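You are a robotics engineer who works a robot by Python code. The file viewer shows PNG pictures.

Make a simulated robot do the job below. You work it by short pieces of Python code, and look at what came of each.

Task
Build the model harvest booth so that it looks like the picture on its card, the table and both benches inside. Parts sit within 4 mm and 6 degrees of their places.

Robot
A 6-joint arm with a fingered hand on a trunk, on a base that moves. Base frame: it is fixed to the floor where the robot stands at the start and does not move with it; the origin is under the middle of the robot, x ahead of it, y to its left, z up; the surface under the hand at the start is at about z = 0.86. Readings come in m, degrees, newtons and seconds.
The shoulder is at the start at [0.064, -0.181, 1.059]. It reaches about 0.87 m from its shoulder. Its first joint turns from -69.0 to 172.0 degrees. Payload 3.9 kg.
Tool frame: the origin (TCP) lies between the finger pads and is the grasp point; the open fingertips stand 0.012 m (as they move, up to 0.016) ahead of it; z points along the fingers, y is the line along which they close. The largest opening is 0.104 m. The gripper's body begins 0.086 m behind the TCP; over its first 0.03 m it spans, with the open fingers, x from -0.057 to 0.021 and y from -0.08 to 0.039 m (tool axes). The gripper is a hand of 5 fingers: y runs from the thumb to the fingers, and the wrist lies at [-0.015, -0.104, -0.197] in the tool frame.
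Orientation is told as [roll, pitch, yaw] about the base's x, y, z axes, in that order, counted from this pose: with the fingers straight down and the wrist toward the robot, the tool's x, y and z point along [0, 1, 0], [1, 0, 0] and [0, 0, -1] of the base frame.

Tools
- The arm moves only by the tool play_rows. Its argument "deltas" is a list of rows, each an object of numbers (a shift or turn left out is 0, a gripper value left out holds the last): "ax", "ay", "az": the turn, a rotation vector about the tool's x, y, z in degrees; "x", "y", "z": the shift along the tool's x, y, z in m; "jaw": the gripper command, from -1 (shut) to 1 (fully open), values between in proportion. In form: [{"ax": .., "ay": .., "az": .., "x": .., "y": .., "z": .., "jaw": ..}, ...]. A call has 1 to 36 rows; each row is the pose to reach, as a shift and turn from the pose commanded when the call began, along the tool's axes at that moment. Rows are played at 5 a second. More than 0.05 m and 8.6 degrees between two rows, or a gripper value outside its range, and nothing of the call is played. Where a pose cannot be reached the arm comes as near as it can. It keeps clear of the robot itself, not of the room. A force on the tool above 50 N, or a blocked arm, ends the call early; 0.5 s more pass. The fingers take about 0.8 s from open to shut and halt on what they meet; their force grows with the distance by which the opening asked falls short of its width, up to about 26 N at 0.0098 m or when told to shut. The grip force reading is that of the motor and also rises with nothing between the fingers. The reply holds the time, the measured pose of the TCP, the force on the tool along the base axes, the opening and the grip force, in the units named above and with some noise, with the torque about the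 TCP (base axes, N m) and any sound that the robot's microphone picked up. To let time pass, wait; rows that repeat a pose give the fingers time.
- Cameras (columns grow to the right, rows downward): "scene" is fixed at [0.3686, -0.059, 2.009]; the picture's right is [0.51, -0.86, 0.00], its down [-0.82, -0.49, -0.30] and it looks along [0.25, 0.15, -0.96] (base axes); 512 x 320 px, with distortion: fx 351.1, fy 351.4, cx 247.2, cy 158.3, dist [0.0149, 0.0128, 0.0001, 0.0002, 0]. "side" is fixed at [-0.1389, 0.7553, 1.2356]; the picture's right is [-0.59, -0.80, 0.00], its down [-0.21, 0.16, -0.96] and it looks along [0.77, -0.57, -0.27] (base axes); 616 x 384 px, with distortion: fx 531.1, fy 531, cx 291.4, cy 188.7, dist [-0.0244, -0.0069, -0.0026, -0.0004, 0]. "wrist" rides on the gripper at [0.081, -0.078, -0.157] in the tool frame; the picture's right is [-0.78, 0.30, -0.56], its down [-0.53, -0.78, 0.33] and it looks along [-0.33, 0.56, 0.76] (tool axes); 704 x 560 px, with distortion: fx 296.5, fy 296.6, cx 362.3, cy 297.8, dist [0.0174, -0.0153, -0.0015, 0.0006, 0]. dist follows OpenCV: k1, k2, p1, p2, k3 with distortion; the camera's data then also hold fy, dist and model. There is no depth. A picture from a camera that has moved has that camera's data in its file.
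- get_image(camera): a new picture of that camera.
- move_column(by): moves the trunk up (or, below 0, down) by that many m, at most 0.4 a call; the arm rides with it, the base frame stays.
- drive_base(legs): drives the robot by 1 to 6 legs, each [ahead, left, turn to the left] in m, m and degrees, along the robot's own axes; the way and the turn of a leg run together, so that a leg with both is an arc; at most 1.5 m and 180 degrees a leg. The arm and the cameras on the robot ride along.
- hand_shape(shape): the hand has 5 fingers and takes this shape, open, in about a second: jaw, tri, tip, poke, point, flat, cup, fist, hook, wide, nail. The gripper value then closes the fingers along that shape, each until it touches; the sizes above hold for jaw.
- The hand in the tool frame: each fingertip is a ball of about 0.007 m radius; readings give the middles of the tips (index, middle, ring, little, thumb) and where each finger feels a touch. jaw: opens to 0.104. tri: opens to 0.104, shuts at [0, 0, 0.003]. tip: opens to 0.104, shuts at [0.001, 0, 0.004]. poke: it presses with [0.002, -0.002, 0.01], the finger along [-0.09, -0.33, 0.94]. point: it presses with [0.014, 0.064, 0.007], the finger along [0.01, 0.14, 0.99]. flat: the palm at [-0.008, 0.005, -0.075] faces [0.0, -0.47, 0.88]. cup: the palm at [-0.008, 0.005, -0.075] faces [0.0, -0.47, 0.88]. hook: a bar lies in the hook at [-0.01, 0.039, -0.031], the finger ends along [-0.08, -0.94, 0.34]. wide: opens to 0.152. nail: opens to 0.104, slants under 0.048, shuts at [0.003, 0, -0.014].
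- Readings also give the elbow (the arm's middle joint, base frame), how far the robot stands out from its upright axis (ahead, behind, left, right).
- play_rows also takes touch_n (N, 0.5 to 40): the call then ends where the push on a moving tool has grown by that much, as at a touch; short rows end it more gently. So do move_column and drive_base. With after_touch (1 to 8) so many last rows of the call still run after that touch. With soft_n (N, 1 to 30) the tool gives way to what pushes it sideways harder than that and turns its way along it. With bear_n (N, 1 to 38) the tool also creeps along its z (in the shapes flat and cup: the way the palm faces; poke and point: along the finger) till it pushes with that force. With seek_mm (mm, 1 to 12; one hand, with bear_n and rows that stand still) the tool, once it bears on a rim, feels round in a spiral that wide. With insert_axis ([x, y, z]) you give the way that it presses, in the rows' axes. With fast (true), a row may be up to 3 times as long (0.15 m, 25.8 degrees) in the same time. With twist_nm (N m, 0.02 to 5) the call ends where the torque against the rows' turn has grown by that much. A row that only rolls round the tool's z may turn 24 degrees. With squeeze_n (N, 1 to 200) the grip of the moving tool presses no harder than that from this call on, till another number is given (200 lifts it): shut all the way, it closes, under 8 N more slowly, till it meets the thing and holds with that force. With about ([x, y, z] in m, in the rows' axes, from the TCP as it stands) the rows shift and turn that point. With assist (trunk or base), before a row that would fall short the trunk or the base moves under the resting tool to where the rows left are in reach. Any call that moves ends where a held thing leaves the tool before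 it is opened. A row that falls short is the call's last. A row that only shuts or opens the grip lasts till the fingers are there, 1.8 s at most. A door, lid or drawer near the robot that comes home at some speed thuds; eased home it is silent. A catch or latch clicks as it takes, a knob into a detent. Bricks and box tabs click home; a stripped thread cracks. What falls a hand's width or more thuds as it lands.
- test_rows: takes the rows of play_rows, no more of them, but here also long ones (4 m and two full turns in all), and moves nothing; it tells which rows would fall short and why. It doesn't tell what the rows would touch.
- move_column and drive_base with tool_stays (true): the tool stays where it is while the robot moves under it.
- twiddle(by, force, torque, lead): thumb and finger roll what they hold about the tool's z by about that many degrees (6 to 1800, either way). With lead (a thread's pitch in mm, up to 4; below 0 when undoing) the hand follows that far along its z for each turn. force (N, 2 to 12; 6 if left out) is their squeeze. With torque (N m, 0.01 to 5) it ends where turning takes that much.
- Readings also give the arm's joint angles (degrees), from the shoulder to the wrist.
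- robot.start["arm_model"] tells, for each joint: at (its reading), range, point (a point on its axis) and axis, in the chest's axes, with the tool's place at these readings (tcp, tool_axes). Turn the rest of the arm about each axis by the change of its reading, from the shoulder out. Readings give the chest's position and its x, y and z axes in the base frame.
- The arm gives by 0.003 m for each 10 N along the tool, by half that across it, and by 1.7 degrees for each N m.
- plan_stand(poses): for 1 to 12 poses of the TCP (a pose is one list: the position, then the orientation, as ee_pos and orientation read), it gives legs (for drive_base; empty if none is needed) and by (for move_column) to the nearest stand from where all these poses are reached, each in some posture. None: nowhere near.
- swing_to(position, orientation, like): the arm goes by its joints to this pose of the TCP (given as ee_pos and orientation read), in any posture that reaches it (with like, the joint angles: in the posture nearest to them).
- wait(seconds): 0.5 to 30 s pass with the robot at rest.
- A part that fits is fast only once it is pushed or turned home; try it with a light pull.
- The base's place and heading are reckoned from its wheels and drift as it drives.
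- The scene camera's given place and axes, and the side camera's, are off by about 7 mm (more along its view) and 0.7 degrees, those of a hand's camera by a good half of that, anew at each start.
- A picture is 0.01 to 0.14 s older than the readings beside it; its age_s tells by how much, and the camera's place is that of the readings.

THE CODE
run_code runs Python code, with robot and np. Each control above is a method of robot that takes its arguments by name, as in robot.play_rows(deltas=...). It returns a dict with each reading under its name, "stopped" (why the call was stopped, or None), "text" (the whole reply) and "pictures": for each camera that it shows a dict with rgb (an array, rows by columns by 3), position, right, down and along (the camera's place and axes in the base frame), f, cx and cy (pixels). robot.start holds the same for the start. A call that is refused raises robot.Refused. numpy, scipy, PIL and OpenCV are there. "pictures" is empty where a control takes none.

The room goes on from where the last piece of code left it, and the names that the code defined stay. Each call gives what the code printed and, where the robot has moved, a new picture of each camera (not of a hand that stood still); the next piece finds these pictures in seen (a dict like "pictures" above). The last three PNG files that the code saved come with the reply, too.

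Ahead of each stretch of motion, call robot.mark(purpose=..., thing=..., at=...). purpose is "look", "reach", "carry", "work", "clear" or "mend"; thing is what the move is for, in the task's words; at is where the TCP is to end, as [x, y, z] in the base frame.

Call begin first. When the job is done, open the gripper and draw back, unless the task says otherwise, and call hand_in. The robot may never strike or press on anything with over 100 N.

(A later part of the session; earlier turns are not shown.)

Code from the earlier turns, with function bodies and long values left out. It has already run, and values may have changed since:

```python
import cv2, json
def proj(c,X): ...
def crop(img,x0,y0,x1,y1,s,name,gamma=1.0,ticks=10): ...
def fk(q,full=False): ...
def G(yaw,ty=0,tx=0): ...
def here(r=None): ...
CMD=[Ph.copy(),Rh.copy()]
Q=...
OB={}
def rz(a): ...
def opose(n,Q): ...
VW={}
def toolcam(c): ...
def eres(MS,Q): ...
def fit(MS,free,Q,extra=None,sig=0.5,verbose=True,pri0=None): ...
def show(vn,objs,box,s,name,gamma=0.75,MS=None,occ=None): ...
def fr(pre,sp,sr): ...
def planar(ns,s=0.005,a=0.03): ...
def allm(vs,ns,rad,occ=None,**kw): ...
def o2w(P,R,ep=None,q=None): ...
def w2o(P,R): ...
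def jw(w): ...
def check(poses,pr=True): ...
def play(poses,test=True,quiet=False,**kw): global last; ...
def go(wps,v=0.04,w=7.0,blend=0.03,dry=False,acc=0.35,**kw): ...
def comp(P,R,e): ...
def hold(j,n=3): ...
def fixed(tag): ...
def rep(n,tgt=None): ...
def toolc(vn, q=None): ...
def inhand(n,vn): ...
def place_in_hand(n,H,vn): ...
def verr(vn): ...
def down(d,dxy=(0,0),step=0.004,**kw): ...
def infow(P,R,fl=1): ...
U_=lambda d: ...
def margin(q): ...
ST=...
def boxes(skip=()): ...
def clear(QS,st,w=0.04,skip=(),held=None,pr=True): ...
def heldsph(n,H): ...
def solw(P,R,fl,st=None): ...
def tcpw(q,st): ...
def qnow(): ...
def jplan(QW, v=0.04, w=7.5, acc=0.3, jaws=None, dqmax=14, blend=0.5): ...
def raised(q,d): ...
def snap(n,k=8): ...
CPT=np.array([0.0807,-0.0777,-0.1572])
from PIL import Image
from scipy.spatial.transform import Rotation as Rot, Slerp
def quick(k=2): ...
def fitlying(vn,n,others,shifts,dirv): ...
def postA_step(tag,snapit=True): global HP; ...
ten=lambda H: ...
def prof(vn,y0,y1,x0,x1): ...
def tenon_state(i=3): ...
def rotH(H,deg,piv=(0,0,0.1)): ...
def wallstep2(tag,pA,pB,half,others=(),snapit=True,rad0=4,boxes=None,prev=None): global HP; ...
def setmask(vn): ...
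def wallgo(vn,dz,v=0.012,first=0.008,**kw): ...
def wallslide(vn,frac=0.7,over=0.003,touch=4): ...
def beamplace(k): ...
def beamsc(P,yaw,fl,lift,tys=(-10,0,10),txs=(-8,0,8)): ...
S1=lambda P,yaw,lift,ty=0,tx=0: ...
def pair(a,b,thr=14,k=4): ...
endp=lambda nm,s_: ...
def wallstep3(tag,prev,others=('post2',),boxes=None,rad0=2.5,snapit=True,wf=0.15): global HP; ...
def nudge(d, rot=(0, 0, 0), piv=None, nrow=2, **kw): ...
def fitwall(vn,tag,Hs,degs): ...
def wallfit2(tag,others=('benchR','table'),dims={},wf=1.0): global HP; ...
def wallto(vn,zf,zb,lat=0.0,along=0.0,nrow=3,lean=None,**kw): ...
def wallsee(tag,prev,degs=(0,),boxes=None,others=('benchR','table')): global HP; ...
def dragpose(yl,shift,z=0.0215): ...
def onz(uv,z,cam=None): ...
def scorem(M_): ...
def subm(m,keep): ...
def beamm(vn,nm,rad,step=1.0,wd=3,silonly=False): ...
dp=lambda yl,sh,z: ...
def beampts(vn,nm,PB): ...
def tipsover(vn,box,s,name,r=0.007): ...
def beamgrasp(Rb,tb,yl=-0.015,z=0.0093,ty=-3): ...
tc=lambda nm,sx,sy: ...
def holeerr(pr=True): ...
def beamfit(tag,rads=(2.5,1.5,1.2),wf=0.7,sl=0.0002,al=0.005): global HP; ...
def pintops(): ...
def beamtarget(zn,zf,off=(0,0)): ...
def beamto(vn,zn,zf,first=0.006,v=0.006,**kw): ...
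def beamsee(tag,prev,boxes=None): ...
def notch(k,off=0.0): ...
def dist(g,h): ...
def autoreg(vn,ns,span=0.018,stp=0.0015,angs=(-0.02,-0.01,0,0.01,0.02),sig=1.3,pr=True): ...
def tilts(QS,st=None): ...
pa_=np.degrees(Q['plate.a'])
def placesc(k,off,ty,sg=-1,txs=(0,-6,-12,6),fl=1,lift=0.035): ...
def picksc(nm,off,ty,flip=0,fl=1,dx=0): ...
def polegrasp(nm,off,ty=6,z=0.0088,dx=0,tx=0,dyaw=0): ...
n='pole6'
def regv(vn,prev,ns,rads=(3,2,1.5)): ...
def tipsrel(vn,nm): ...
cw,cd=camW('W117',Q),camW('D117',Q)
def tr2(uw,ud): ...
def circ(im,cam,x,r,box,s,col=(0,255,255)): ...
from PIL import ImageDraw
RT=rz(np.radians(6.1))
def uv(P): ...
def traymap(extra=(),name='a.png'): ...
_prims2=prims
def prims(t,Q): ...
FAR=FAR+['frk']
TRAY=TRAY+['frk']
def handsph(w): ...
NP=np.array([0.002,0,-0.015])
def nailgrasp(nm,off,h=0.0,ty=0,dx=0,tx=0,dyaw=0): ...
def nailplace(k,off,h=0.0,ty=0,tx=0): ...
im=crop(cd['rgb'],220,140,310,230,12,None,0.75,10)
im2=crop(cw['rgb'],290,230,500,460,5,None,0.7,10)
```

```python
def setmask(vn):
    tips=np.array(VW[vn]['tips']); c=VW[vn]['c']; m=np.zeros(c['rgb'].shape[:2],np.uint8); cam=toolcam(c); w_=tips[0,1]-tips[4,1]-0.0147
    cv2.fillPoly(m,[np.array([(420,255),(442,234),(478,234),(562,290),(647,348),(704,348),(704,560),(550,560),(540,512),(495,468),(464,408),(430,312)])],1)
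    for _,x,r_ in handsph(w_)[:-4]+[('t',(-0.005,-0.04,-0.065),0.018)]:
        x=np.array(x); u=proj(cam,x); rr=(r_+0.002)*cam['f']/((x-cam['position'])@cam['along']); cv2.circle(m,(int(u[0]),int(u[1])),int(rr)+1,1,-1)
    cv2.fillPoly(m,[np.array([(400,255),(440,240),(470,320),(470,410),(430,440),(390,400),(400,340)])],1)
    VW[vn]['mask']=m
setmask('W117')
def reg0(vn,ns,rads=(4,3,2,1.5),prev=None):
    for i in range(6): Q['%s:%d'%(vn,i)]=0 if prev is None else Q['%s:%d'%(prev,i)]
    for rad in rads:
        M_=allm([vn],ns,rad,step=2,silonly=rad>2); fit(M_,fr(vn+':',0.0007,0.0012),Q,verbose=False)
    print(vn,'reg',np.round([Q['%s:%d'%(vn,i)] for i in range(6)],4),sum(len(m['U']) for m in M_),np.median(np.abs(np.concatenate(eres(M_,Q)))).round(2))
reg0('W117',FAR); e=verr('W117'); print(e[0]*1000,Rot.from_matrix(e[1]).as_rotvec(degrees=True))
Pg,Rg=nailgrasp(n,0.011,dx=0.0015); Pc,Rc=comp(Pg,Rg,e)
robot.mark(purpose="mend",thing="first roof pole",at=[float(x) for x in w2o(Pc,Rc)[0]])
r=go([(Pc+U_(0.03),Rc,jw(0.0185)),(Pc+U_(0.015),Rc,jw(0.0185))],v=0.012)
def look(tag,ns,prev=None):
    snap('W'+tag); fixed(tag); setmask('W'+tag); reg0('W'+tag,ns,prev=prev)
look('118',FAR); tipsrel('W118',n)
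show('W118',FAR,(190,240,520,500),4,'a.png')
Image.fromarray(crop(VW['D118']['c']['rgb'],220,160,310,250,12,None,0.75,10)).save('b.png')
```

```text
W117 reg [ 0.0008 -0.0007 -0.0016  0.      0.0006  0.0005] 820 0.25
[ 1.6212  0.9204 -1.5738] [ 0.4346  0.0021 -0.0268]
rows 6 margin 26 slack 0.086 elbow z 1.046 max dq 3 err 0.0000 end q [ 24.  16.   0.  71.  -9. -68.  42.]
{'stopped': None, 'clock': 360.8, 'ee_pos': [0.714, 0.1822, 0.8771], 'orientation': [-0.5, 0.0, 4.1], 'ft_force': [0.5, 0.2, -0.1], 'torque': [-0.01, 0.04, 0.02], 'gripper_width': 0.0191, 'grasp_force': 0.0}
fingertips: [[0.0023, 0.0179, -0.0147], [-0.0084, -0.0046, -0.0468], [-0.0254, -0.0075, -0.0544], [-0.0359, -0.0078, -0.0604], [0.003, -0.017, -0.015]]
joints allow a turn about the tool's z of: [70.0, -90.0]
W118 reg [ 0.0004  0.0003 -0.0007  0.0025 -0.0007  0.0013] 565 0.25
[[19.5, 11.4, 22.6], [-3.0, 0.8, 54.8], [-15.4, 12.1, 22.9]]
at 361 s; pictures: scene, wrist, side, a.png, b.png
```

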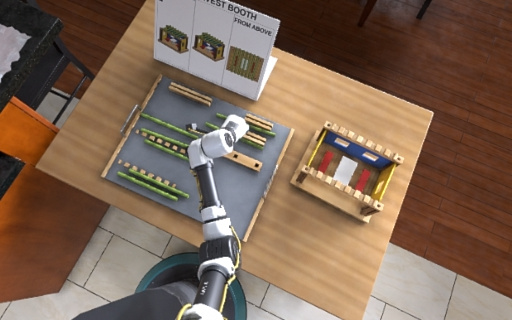

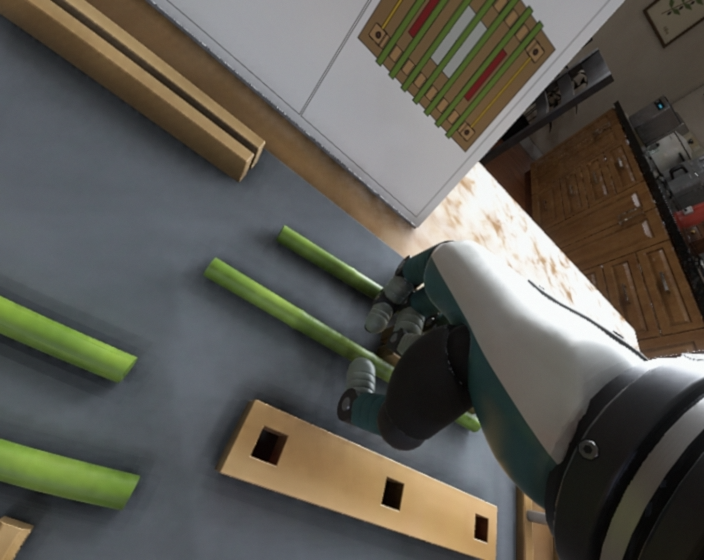

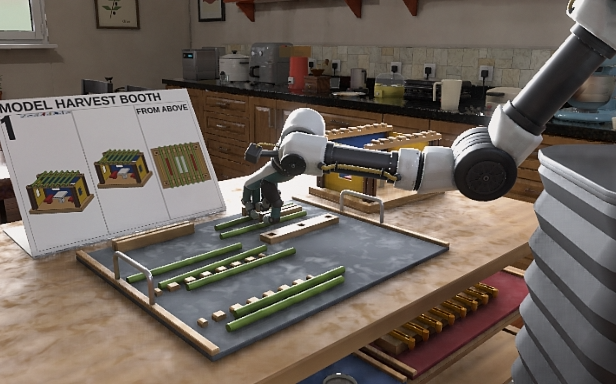

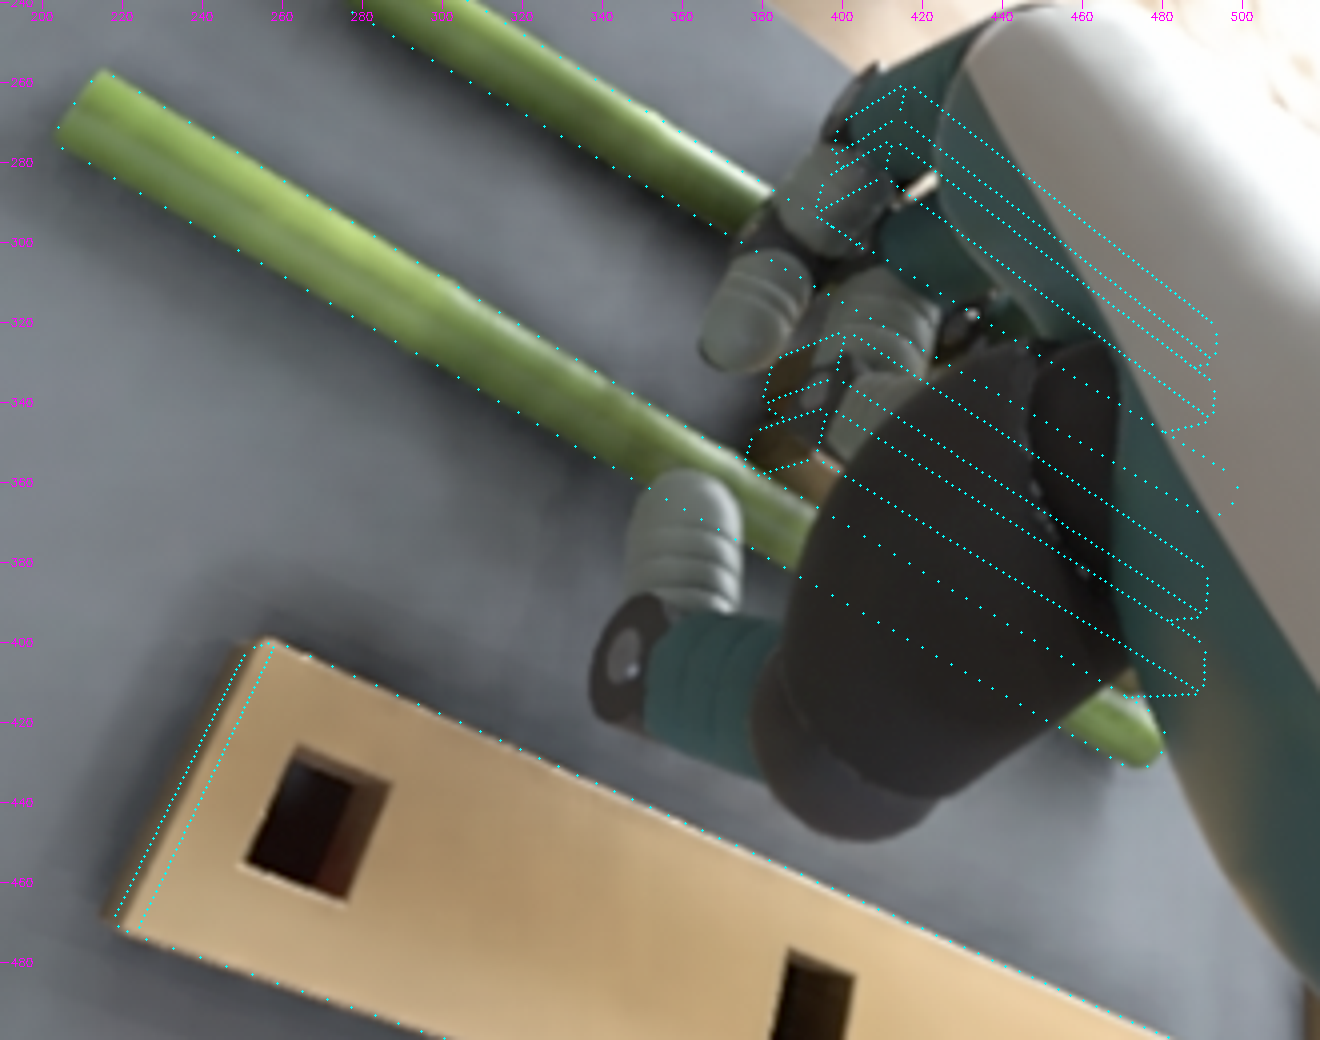

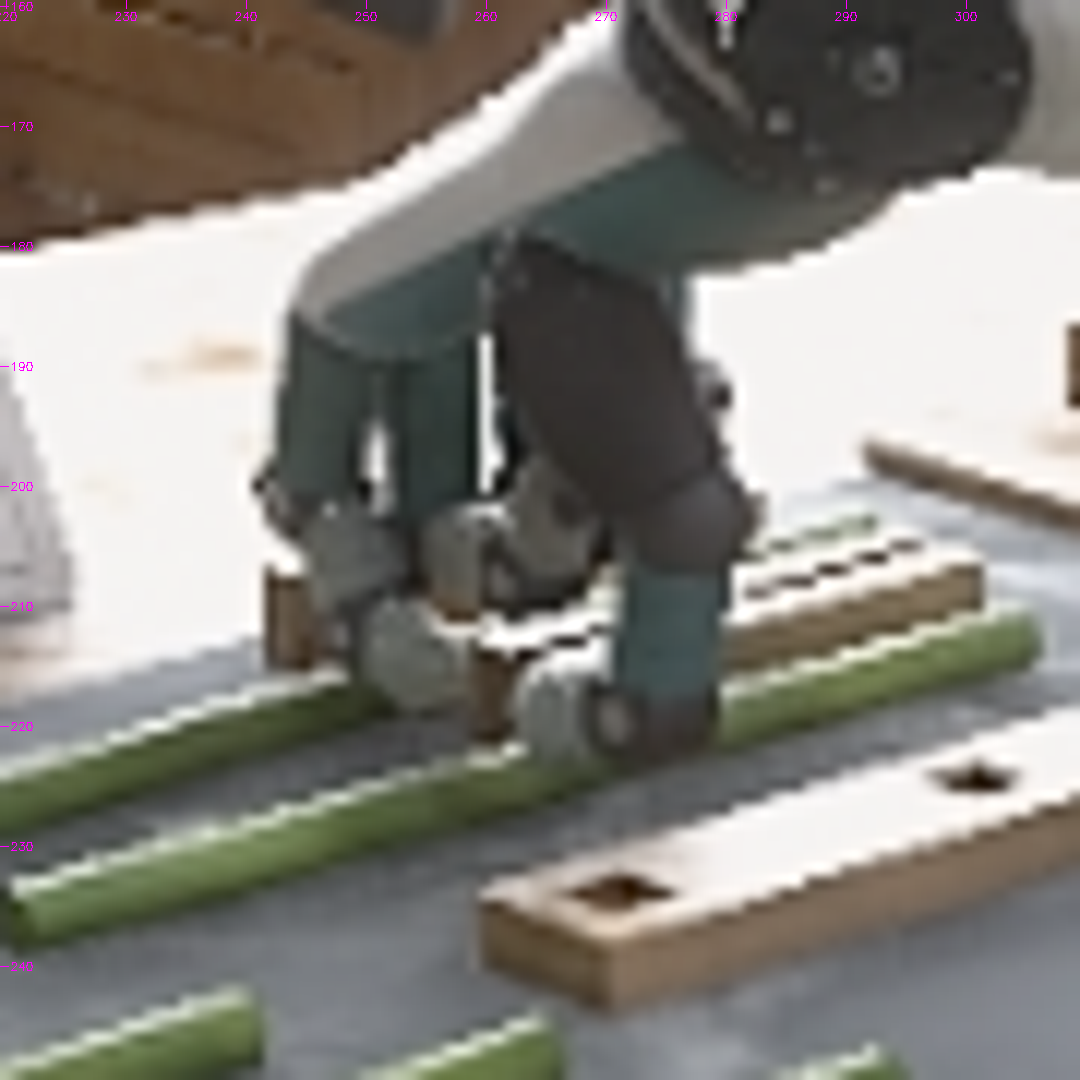

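```python
r=down(0.0175,dxy=(-0.0007,0),step=0.003,touch_n=2.5)
look('119',FAR,'W118'); tipsrel('W119',n); print(r.get('touch'))
show('W119',FAR,(190,240,520,500),4,'a.png')
Image.fromarray(crop(VW['D119']['c']['rgb'],220,160,310,250,12,None,0.75,10)).save('b.png')
```

```text
{'stopped': "stopped in row 6: the force on the tool changed by as much as was asked; the commanded pose now lies on the row's line, as far along as the tool got", 'clock': 362.7, 'ee_pos': [0.7145, 0.1815, 0.8624], 'orientation': [-0.4, 0.0, 4.2], 'ft_force': [0.9, 0.8, 0.2], 'torque': [-0.01, -0.02, 0.01], 'gripper_width': 0.0191, 'grasp_force': 0.1}
fingertips: [[0.0023, 0.0179, -0.0147], [-0.0084, -0.0046, -0.0468], [-0.0254, -0.0075, -0.0544], [-0.0359, -0.0078, -0.0604], [0.003, -0.017, -0.015]]
touch: [-, [-0.0181, 0.0313, -0.0251], -, -, -]
joints allow a turn about the tool's z of: [60.0, -90.0]
stopped in row 6: the force on the tool changed by as much as was asked; the commanded pose now lies on the row's line, as far along as the tool got
W119 reg [ 0.0007  0.0001 -0.0012  0.0022  0.0004  0.0006] 475 0.26
[[19.1, 12.8, 8.8], [-3.4, 2.2, 41.0], [-15.8, 13.5, 9.1]]
[None, [-0.0181, 0.0313, -0.0251], None, None, None]
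at 363 s; pictures: scene, wrist, side, a.png, b.png
```

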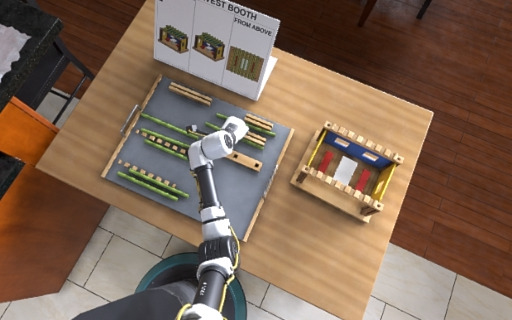

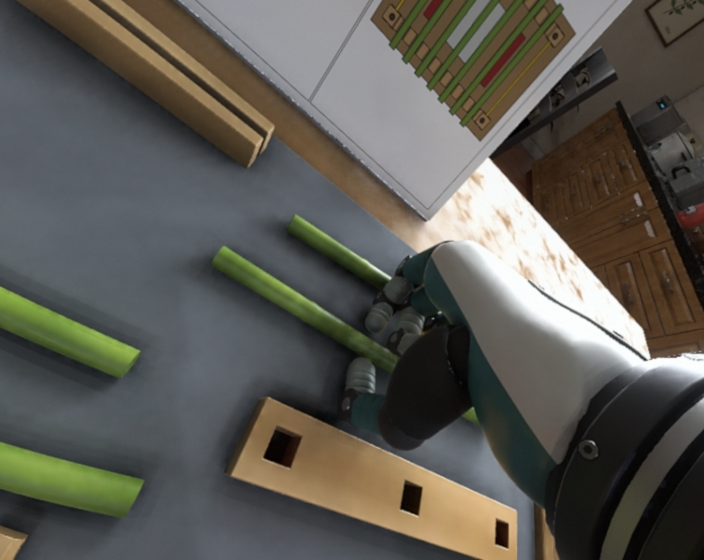

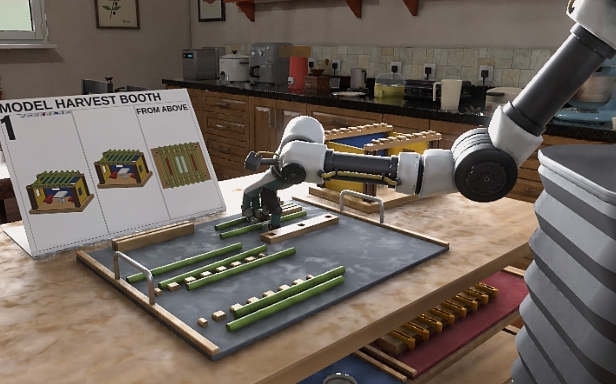

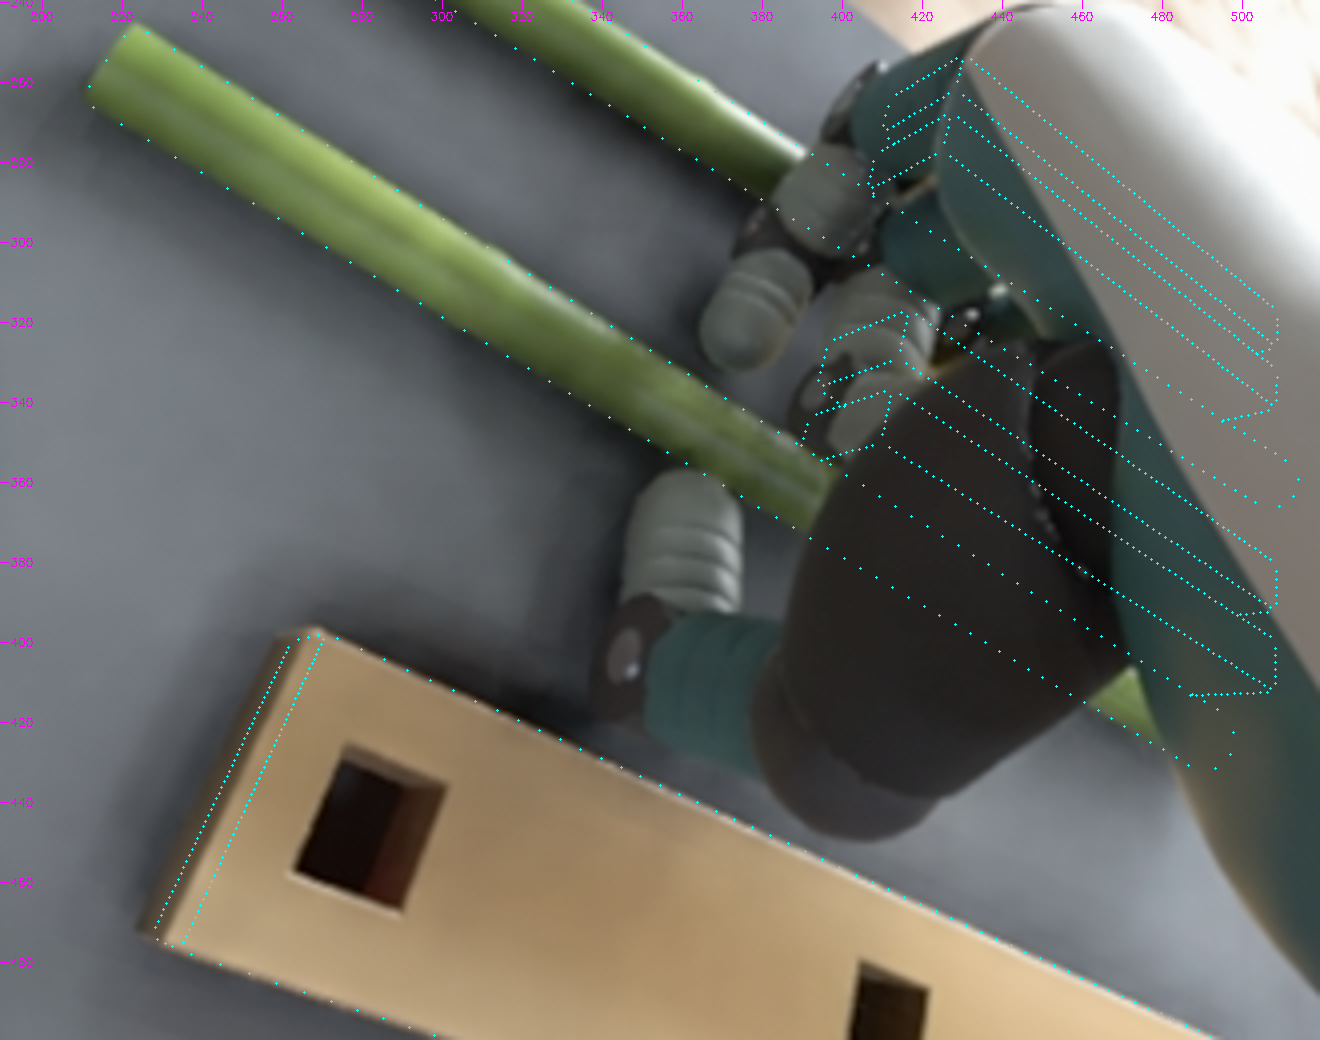

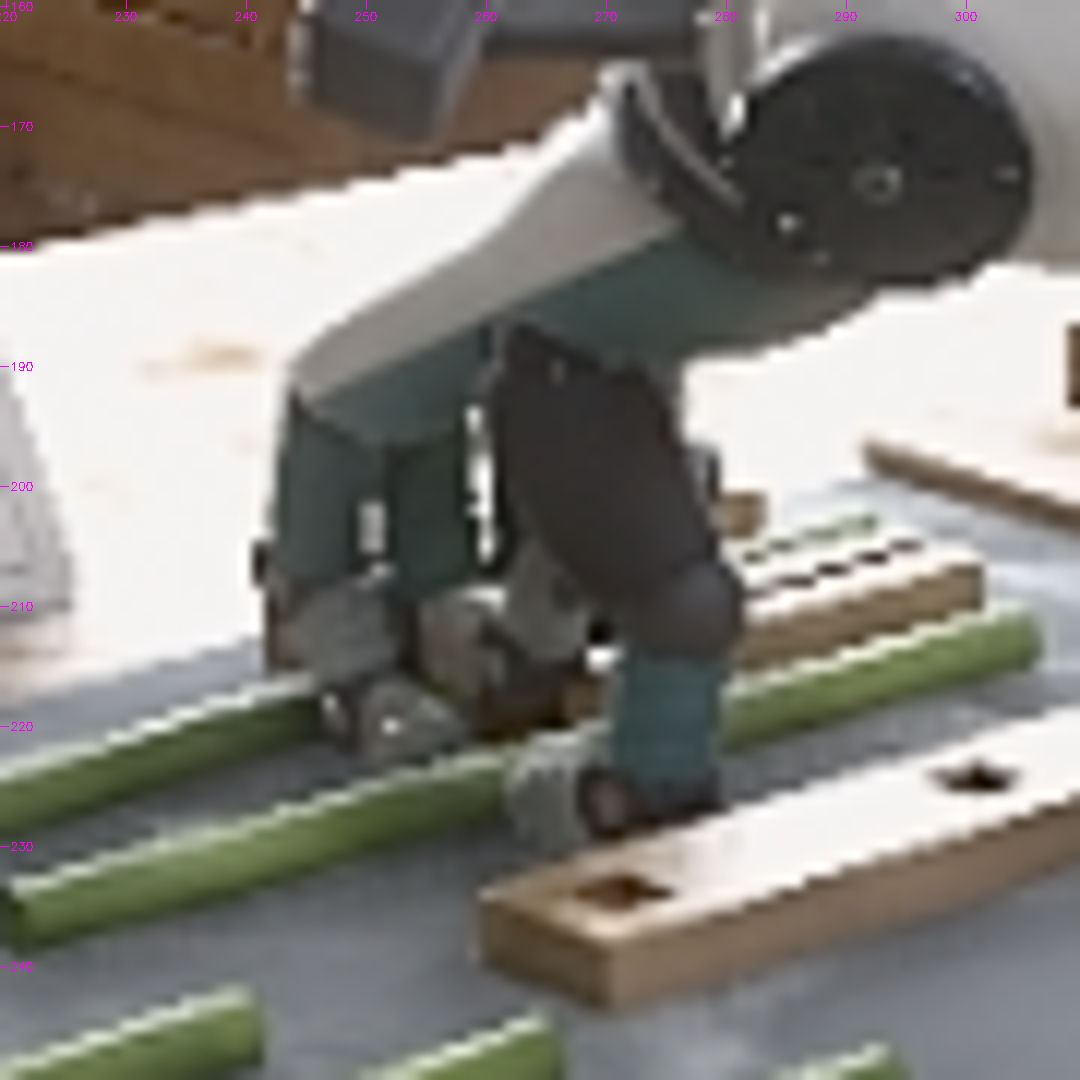

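```python
p0,R_=o2w(*CMD); p1=p0+R_[:,0]*0.0032
r=play([(*w2o(p1,R_),None)]*5,bear_n=3)
print(r['text'])
```

```text
{'stopped': None, 'clock': 364.3, 'ee_pos': [0.713, 0.1849, 0.8614], 'orientation': [-0.3, -0.1, 4.1], 'ft_force': [0.5, -0.9, 3.2], 'torque': [0.02, -0.02, -0.03], 'gripper_width': 0.0191, 'grasp_force': 0.0}
mean force: [0.22, -0.66, 2.31]
fingertips: [[0.0023, 0.0179, -0.0147], [-0.0084, -0.0046, -0.0468], [-0.0254, -0.0075, -0.0544], [-0.0359, -0.0078, -0.0604], [0.0031, -0.0182, -0.0153]]
touch: [[0.0063, 0.012, -0.0065], -, -, -, -]
joints allow a turn about the tool's z of: [60.0, -90.0]
clock: 364.3
ee_pos: [0.713, 0.1849, 0.8614]
orientation: [-0.3, -0.1, 4.1]
ft_force: [0.5, -0.9, 3.2]
mean force: [0.22, -0.66, 2.31]
torque: [0.02, -0.02, -0.03]
gripper_width: 0.0191
grasp_force: 0.0
shape: nail
fingertips: [[0.0023, 0.0179, -0.0147], [-0.0084, -0.0046, -0.0468], [-0.0254, -0.0075, -0.0544], [-0.0359, -0.0078, -0.0604], [0.0031, -0.0182, -0.0153]]
touch: [[0.0063, 0.012, -0.0065], -, -, -, -]
joint angles: [24.2, 15.4, 0.0, 68.9, -10.8, -65.1, 43.1]
elbow: [0.3406, 0.005, 1.0437]
joints allow a turn about the tool's z of: [60.0, -90.0]
trunk travel left (down, up): [-0.426, 0.031]
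robot x, y, heading: [0.0295, 0.0594, 47.9]
stands out: [0.599, 0.299, 0.284, 0.487]
chest position: [0.0126, 0.0377, 1.323]
chest axes: [[0.6686, 0.7436, -0.004], [-0.7436, 0.6686, 0.0027], [0.0047, 0.0011, 1.0]]
at 364 s; pictures: scene, wrist, side
```

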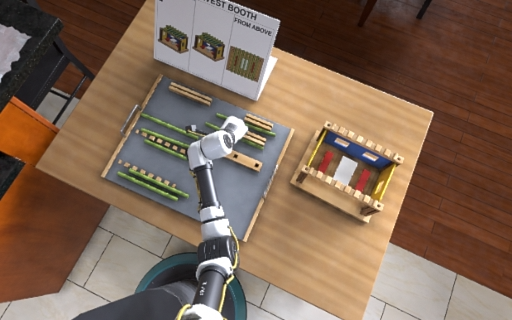

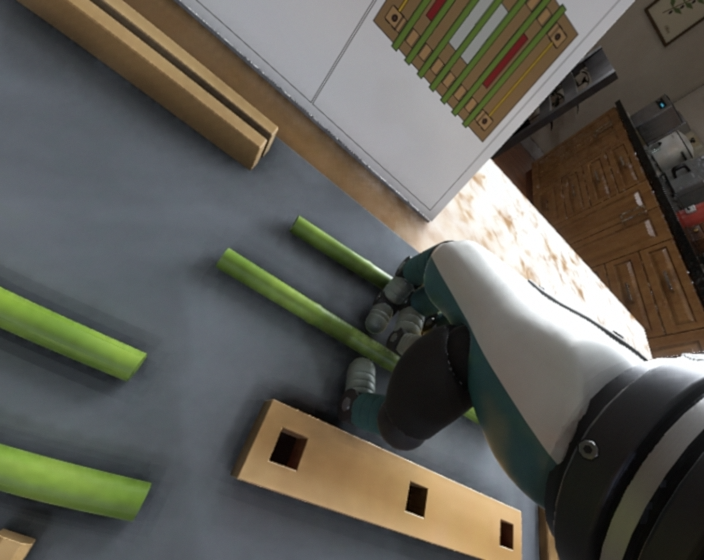

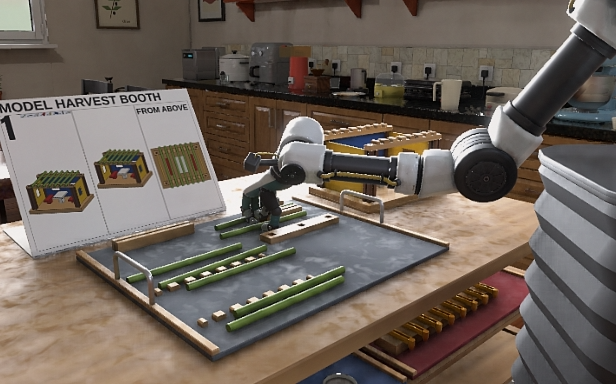

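```python
r=play(hold(-1,2),squeeze_n=5,bear_n=3)
look('120',[x for x in FAR if x!=n],'W119')
for rad in (4,3,1.5): fit(allm(['W120'],[n],rad,step=1.5),planar([n],0.003,0.03),Q,verbose=False)
rep(n); tipsrel('W120',n)
show('W120',FAR,(190,240,520,500),4,'a.png')
Image.fromarray(crop(VW['D120']['c']['rgb'],220,160,310,250,12,None,0.75,10)).save('b.png')
```

```text
{'stopped': None, 'clock': 365.4, 'ee_pos': [0.7129, 0.1849, 0.8609], 'orientation': [-0.4, -0.1, 4.1], 'ft_force': [1.1, -0.9, 1.9], 'torque': [0.01, 0.0, -0.01], 'gripper_width': 0.0085, 'grasp_force': 4.6}
mean force: [0.61, -0.1, 2.56]
fingertips: [[0.0046, 0.0084, -0.0143], [-0.0092, -0.0035, -0.051], [-0.0259, -0.0076, -0.0588], [-0.0363, -0.0083, -0.0646], [0.0036, -0.0135, -0.0154]]
touch: [[0.0046, 0.008, -0.0124], -, -, -, [0.0024, -0.0078, -0.0137]]
joints allow a turn about the tool's z of: [60.0, -90.0]
W120 reg [ 0.0012  0.     -0.0015  0.0005  0.001   0.0015] 444 0.29
pole6 [0.7104 0.189  0.8736] [0. 0. 6.]
[[10.2, 17.1, 6.7], [-1.9, 3.6, 43.4], [-11.7, 16.3, 7.7]]
at 365 s; pictures: scene, wrist, side, a.png, b.png
```

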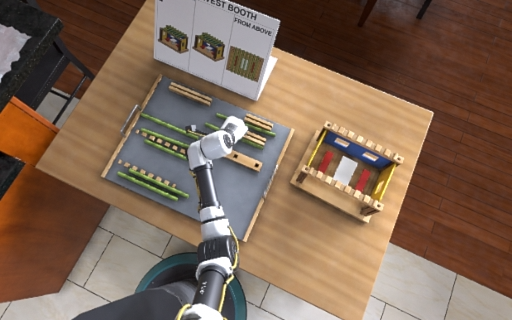

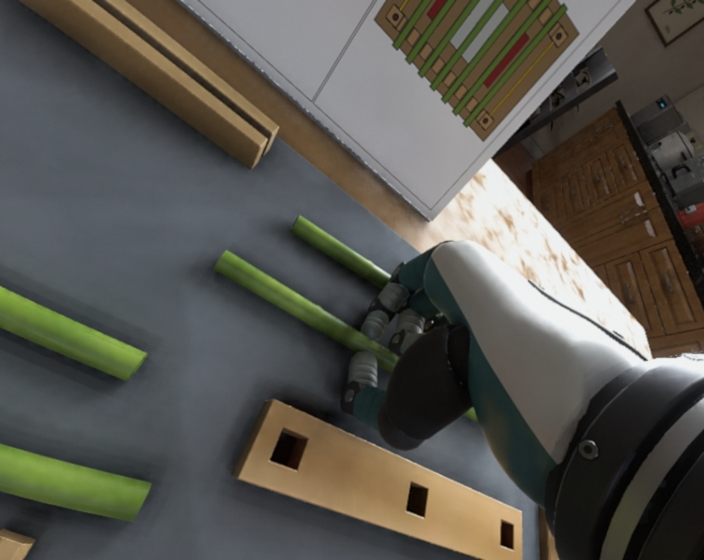

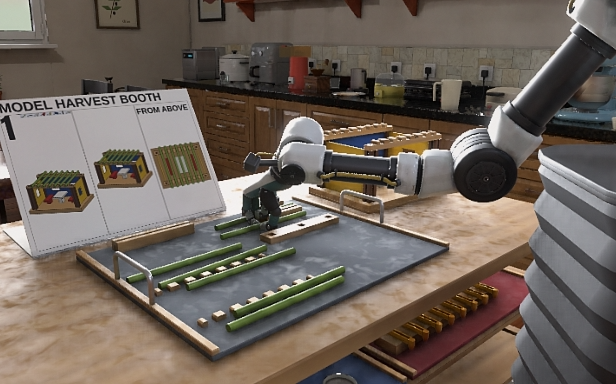

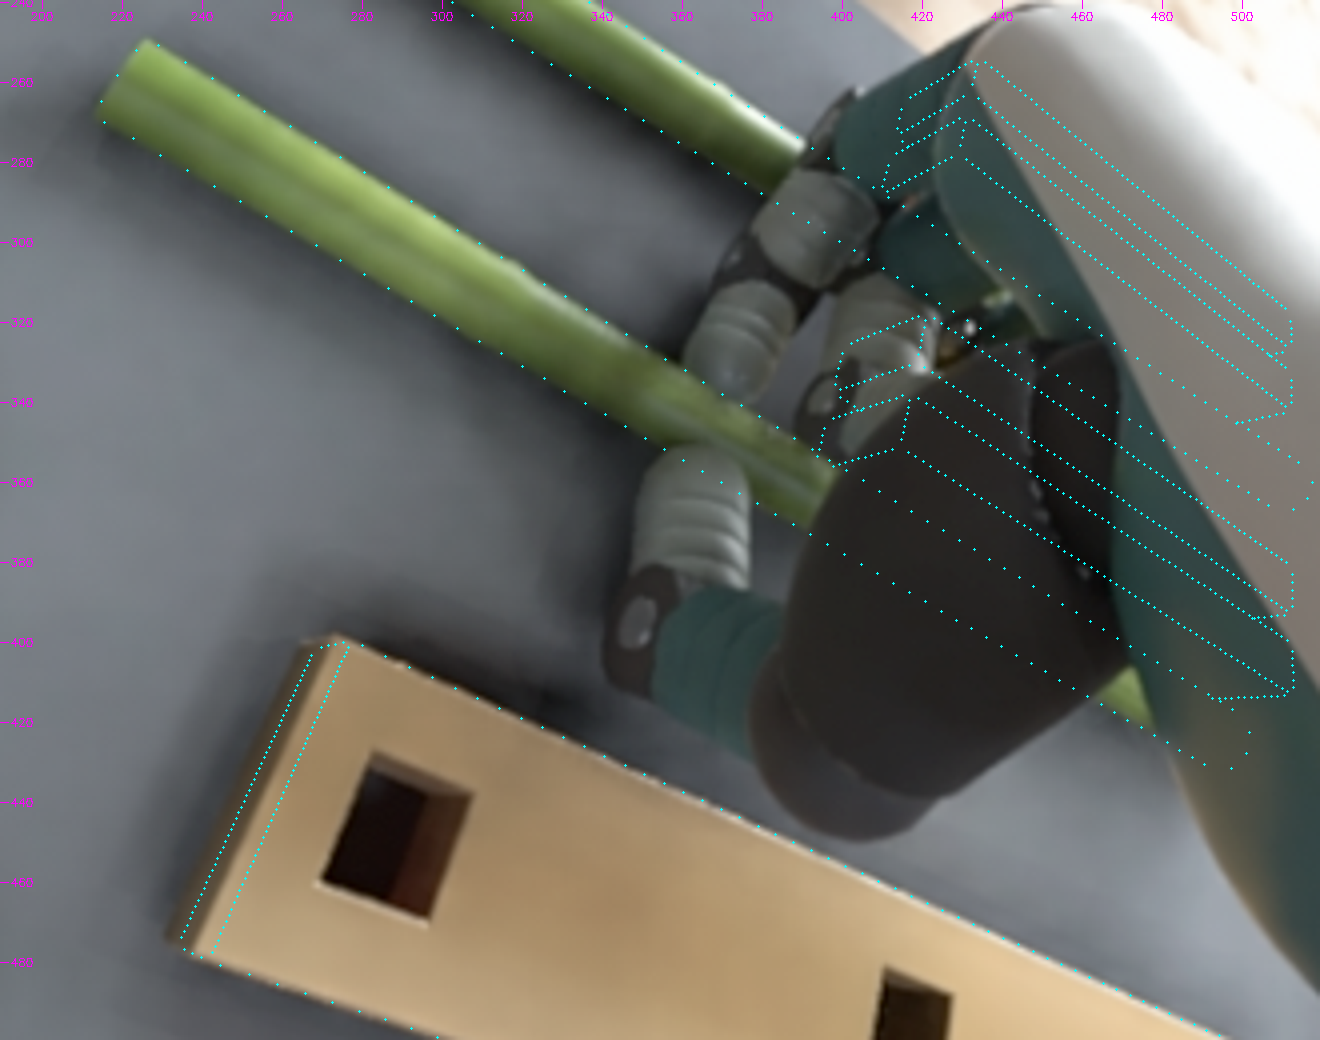

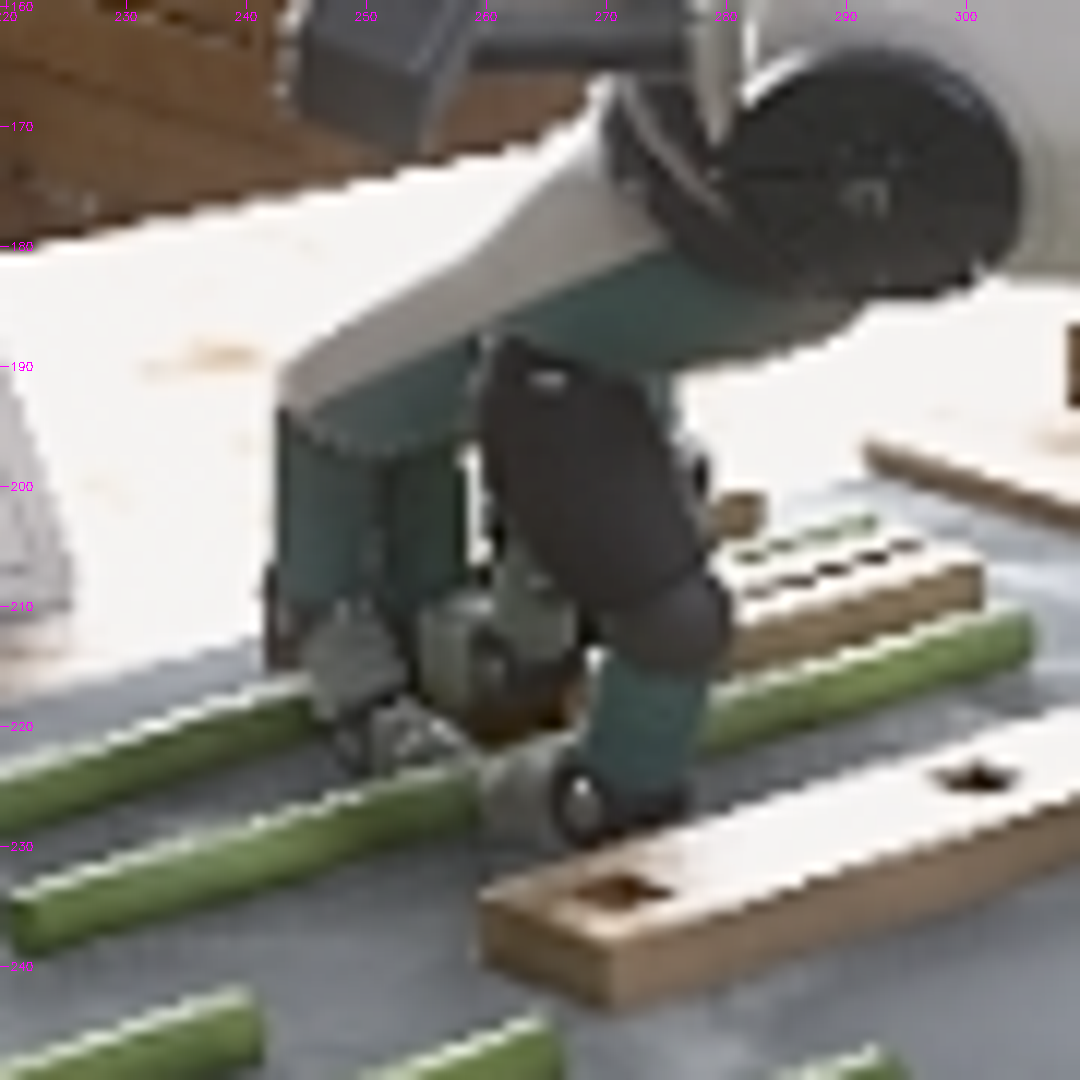

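```python
HP=inhand(n,'W120'); HB0=HP; HS=heldsph(n,HP); print(HP[0].round(3),HP[1]*1000)
robot.mark(purpose="carry",thing="first roof pole",at=[float(x) for x in w2o(*nailplace(0,0.016))[0]])
r=down(-0.024,step=0.008)
look('121',[x for x in FAR if x!=n],'W120'); place_in_hand(n,HP,'W121'); rep(n)
show('W121',FAR,(190,220,520,500),4,'a.png')
show('D121',[n],(200,160,330,250),8,'b.png')
```

```text
[[ 0.011  1.    -0.005]
 [ 1.    -0.011  0.001]
 [ 0.001 -0.005 -1.   ]] [-12.5639  -1.6447 -13.3355]
{'stopped': None, 'clock': 366.4, 'ee_pos': [0.7116, 0.1849, 0.8837], 'orientation': [-0.3, -0.1, 4.0], 'ft_force': [-0.4, -1.1, 0.2], 'torque': [0.01, -0.05, 0.0], 'gripper_width': 0.0066, 'grasp_force': 4.7}
fingertips: [[0.0046, 0.0084, -0.0143], [-0.0096, -0.0032, -0.0573], [-0.0253, -0.0051, -0.0647], [-0.0373, -0.0056, -0.0695], [0.0018, -0.0134, -0.015]]
touch: [[0.0031, 0.0043, -0.0138], -, -, -, [0.0033, -0.0088, -0.0129]]
joints allow a turn about the tool's z of: [70.0, -100.0]
W121 reg [0.0004 0.0002 0.0004 0.0017 0.0005 0.0023] 553 0.25
pole6 [0.7097 0.1891 0.8962] [0.03 0.05 5.99]
at 366 s; pictures: scene, wrist, side, a.png, b.png
```

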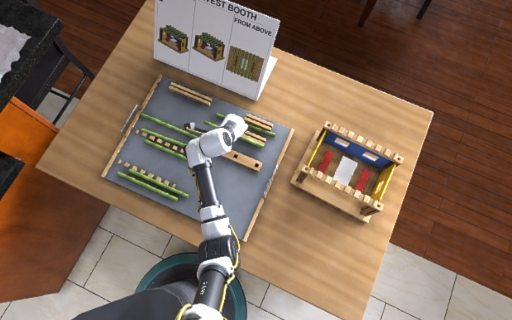

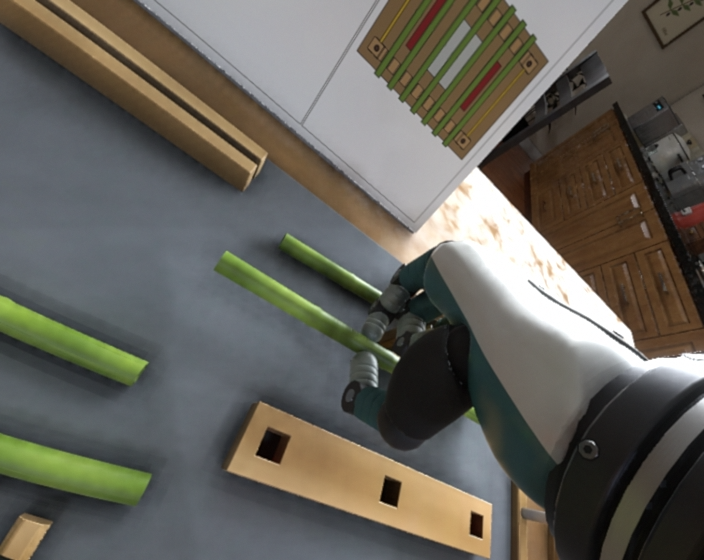

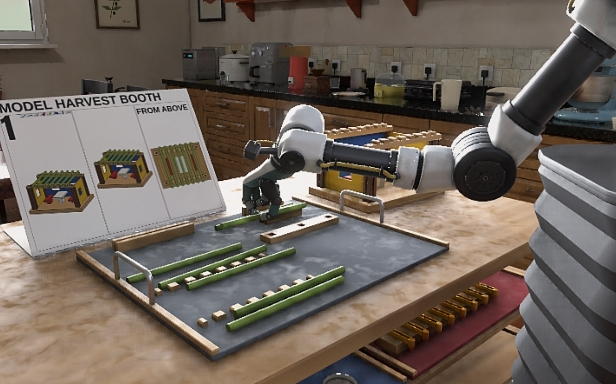

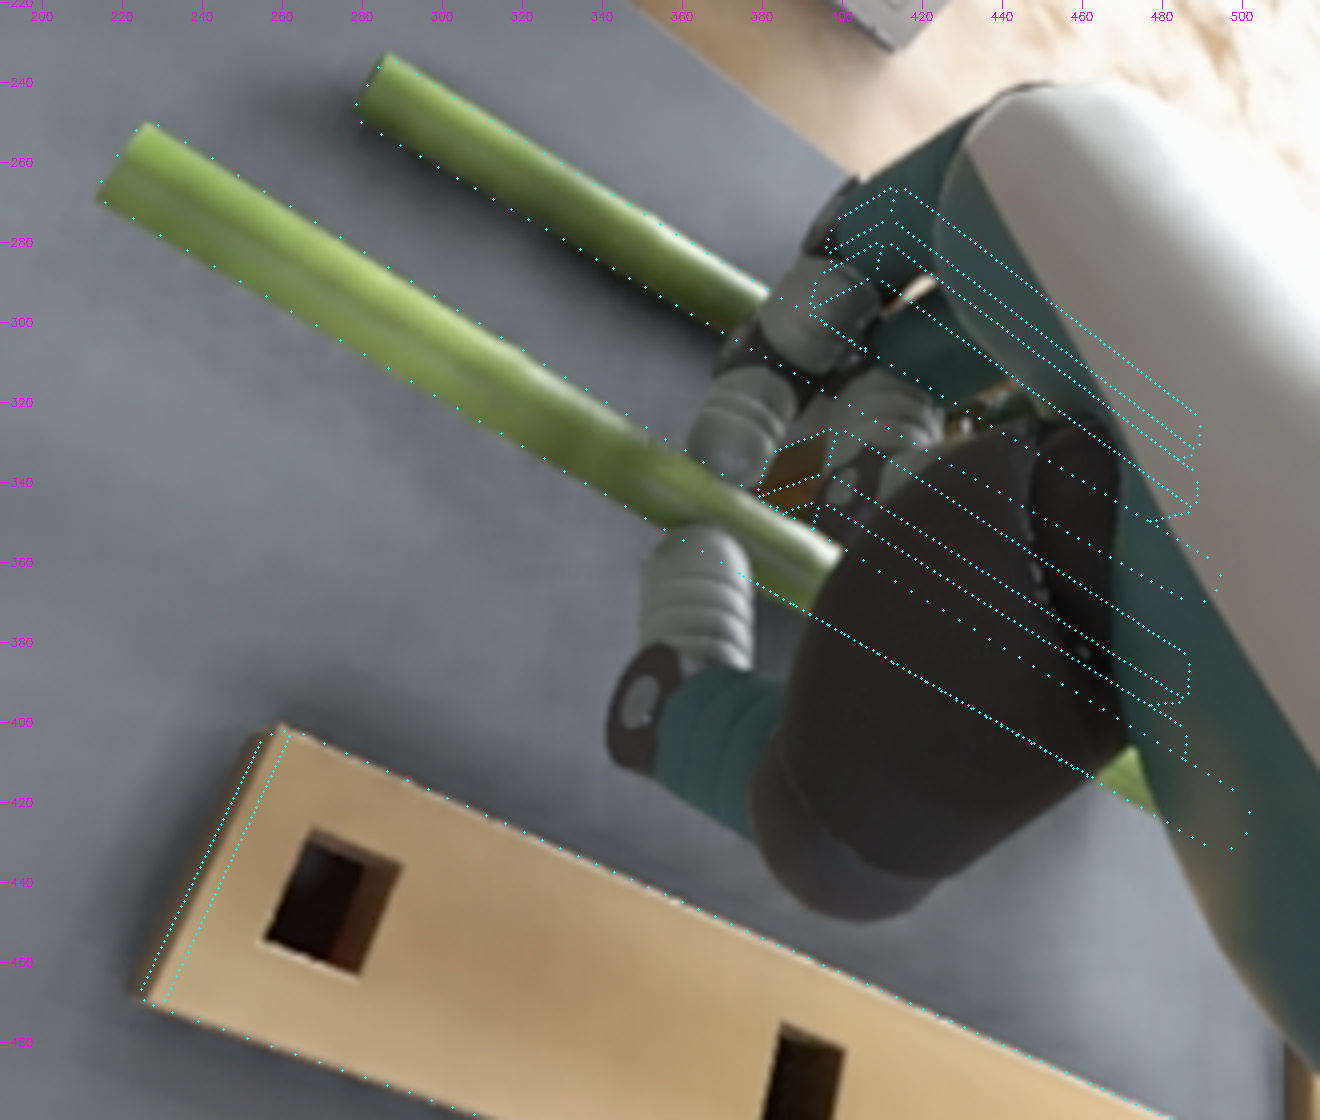

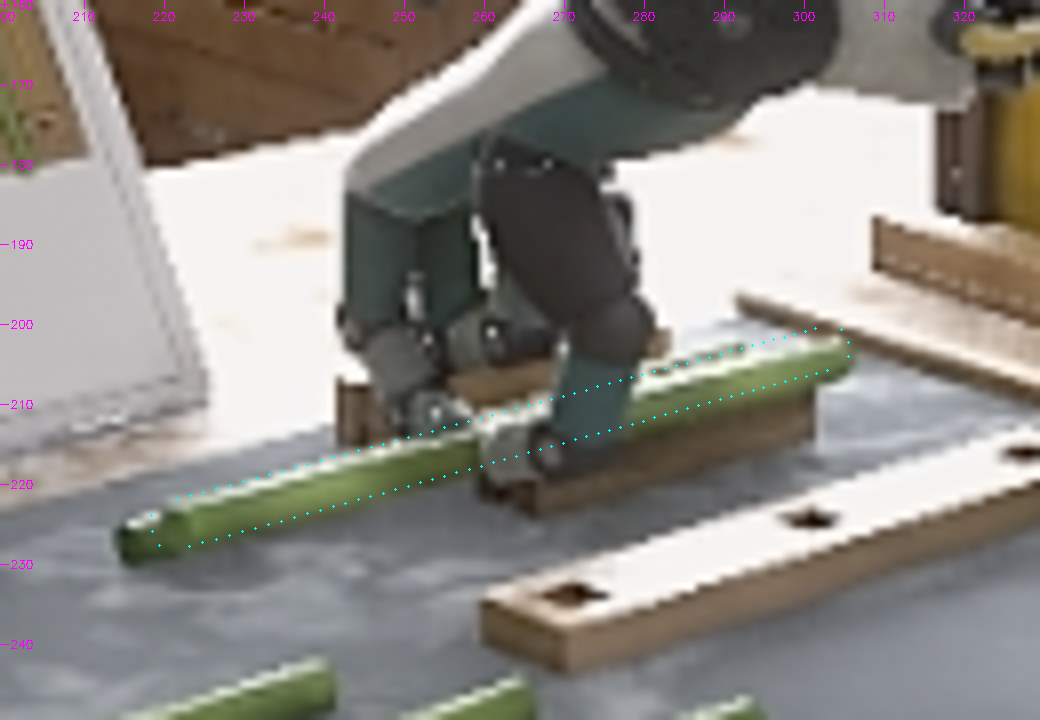

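```python
def handsph(w):
    a=(w-0.022)/2
    S=[('thumb',(0.002,-0.0188-a,-0.0155),0.0075),('thumb',(0.001,-0.030-a,-0.0177),0.0085),('thumb',(0,-0.0417-a,-0.0198),0.0095),('thumb',(-0.001,-0.043-a,-0.036),0.0095),('thumb',(-0.002,-0.045-a,-0.052),0.012),('thumb',(0,-0.045,-0.085),0.024)]
    S+=[('fing',(0.003,0.0179+a,-0.0147),0.0075),('fing',(0.003,0.0294+a,-0.0205),0.008),('fing',(0.0035,0.036+a,-0.031),0.008),('fing',(0.004,0.0434+a*0.8,-0.0408),0.009),('fing',(0.005,0.026,-0.075),0.014)]
    S+=[('mid',(-0.009,0.0005,-0.0343),0.0078),('mid',(-0.011,0.014,-0.034),0.0085),('mid',(-0.0125,0.029,-0.0335),0.0098)]
    S+=[('ring',(-0.026,0.0,-0.041),0.0085),('ring',(-0.027,0.022,-0.040),0.009),('ring',(-0.042,0.018,-0.05),0.01),('ring',(-0.043,0.02,-0.075),0.014),('palm',(-0.016,-0.005,-0.10),0.04),('palm',(-0.016,-0.04,-0.12),0.04),('cam',CPT,0.026),('cam',(0.04,-0.08,-0.16),0.015)]
    return S
def poleplace(H,k,h=0.0,tx=0,dy=0.0):
    # tool pose that puts the held pole level and centred over notch k; the roll about the pole is tx
    Rn=G(pa_-90,0,tx); a=Rn@H[0][:,1]; b=rz(Q['plate.a'])[:,0]; ax=np.cross(a,b); Rt=Rot.from_rotvec(ax/np.linalg.norm(ax)*np.arcsin(np.linalg.norm(ax))).as_matrix()@Rn
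    return notch(k)+U_(h)+rz(Q['plate.a'])[:,1]*dy-Rt@H[1],Rt
def polesph(H,sag=0.12): return [(H[0]@np.array([0,y,0])+H[1],0.006+sag*abs(y)) for y in np.linspace(-0.105,0.105,11)]
def optmid2(qa_,qb_,st,w,skip,held,need=0.035,it=120,seed=0,tl=10):
    rs=np.random.RandomState(seed); m0=(qa_+qb_)/2
    def curve(m): return [(1-t)**2*qa_+2*t*(1-t)*(2*m-m0)+t*t*qb_ for t in np.linspace(0,1,13)]
    def cost(m):
        QS=curve(m); cl=clear(QS[1:-2],st,w,skip,held,False); c=min(v[0] for v in cl.values()); mg=min(min(margin(q),78-q[1],q[3]-33) for q in QS[1:-1])
        F=[fk(q) for q in QS]; Pp=np.array([f[0] for f in F]); pt=max(np.degrees(np.arcsin(abs((st[1]@f[1])[2,0]))) for f in F); rl=max(np.degrees(np.arcsin(abs((st[1]@f[1])[2,1]))) for f in F)
        return np.linalg.norm(np.diff(Pp,axis=0),axis=1).sum()+30*max(0,need-c)+0.1*max(0,7-mg)+0.0005*np.abs(m-m0).sum()+0.02*max(0,pt-tl)+0.01*max(0,rl-22),c,mg,pt,rl
    m=m0.copy(); b=cost(m)
    for i in range(it):
        d=rs.randn(7)*(7 if i<it*.4 else 2.5); d[2]=0; c=cost(m+d)
        if c[0]<b[0]: m,b=m+d,c
    print('  mid',m.round(0),np.round(b,3)); return curve(m)
HS=polesph(HP); k=0
Ph,Rh=poleplace(HP,k,0.035); print(infow(Ph,Rh),infow(*poleplace(HP,k,0)))
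qh=solw(Ph,Rh,1); q0=qnow(); q1=raised(q0,U_(0.06))
mid=optmid2(q1,qh,here(),0.008,(n,),HS,need=0.025)
QS,PS=jplan([q0,q1]+mid[2::2],v=0.04,w=7.0,acc=0.25); print(len(QS),tilts(QS))
clear(QS[4:],here(),0.008,skip=(n,),held=HS)
print(np.array([tcpw(q,here())[0] for q in QS]).round(3)); check(PS)
```

```text
q [ 30.  62.   0.  44.  13. -97.  95.] m 17 slack 0.026 elbow [ 0.46 -0.17  1.2 ] q [ 31.  59.   0.  39.  11. -93.  96.] m 22 slack 0.019 elbow [ 0.46 -0.16  1.19]
  mid [  36.   44.    0.   74.    9. -103.   47.] [ 0.57   0.028 10.419  8.412  8.935]
21 [ 0.  0.  1.  3.  5.  7.  8. 10. 11. 12. 12. 12. 12. 11.  9.  8.  6.  4.  2.  1.  0.]
  clear {'held': (0.017, 'beam1', 15)}
[[ 0.71   0.201  0.893]
 [ 0.71   0.201  0.912]
 [ 0.714  0.194  0.94 ]
 [ 0.726  0.171  0.969]
 [ 0.739  0.144  0.993]
 [ 0.751  0.114  1.015]
 [ 0.76   0.081  1.034]
 [ 0.769  0.046  1.049]
 [ 0.775  0.011  1.059]
 [ 0.781 -0.021  1.065]
 [ 0.785 -0.051  1.067]
 [ 0.789 -0.079  1.066]
 [ 0.791 -0.107  1.064]
 [ 0.793 -0.134  1.061]
 [ 0.794 -0.161  1.057]
 [ 0.795 -0.188  1.053]
 [ 0.794 -0.215  1.048]
 [ 0.792 -0.243  1.043]
 [ 0.79  -0.264  1.04 ]
 [ 0.788 -0.278  1.039]
 [ 0.787 -0.285  1.038]]
rows 21 margin 11 slack 0.026 elbow z 1.048 max dq 5 err 0.0000 end q [ 30.  62.   0.  44.  13. -97.  95.]
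at 366 s; pictures: none, as the robot has not moved
```

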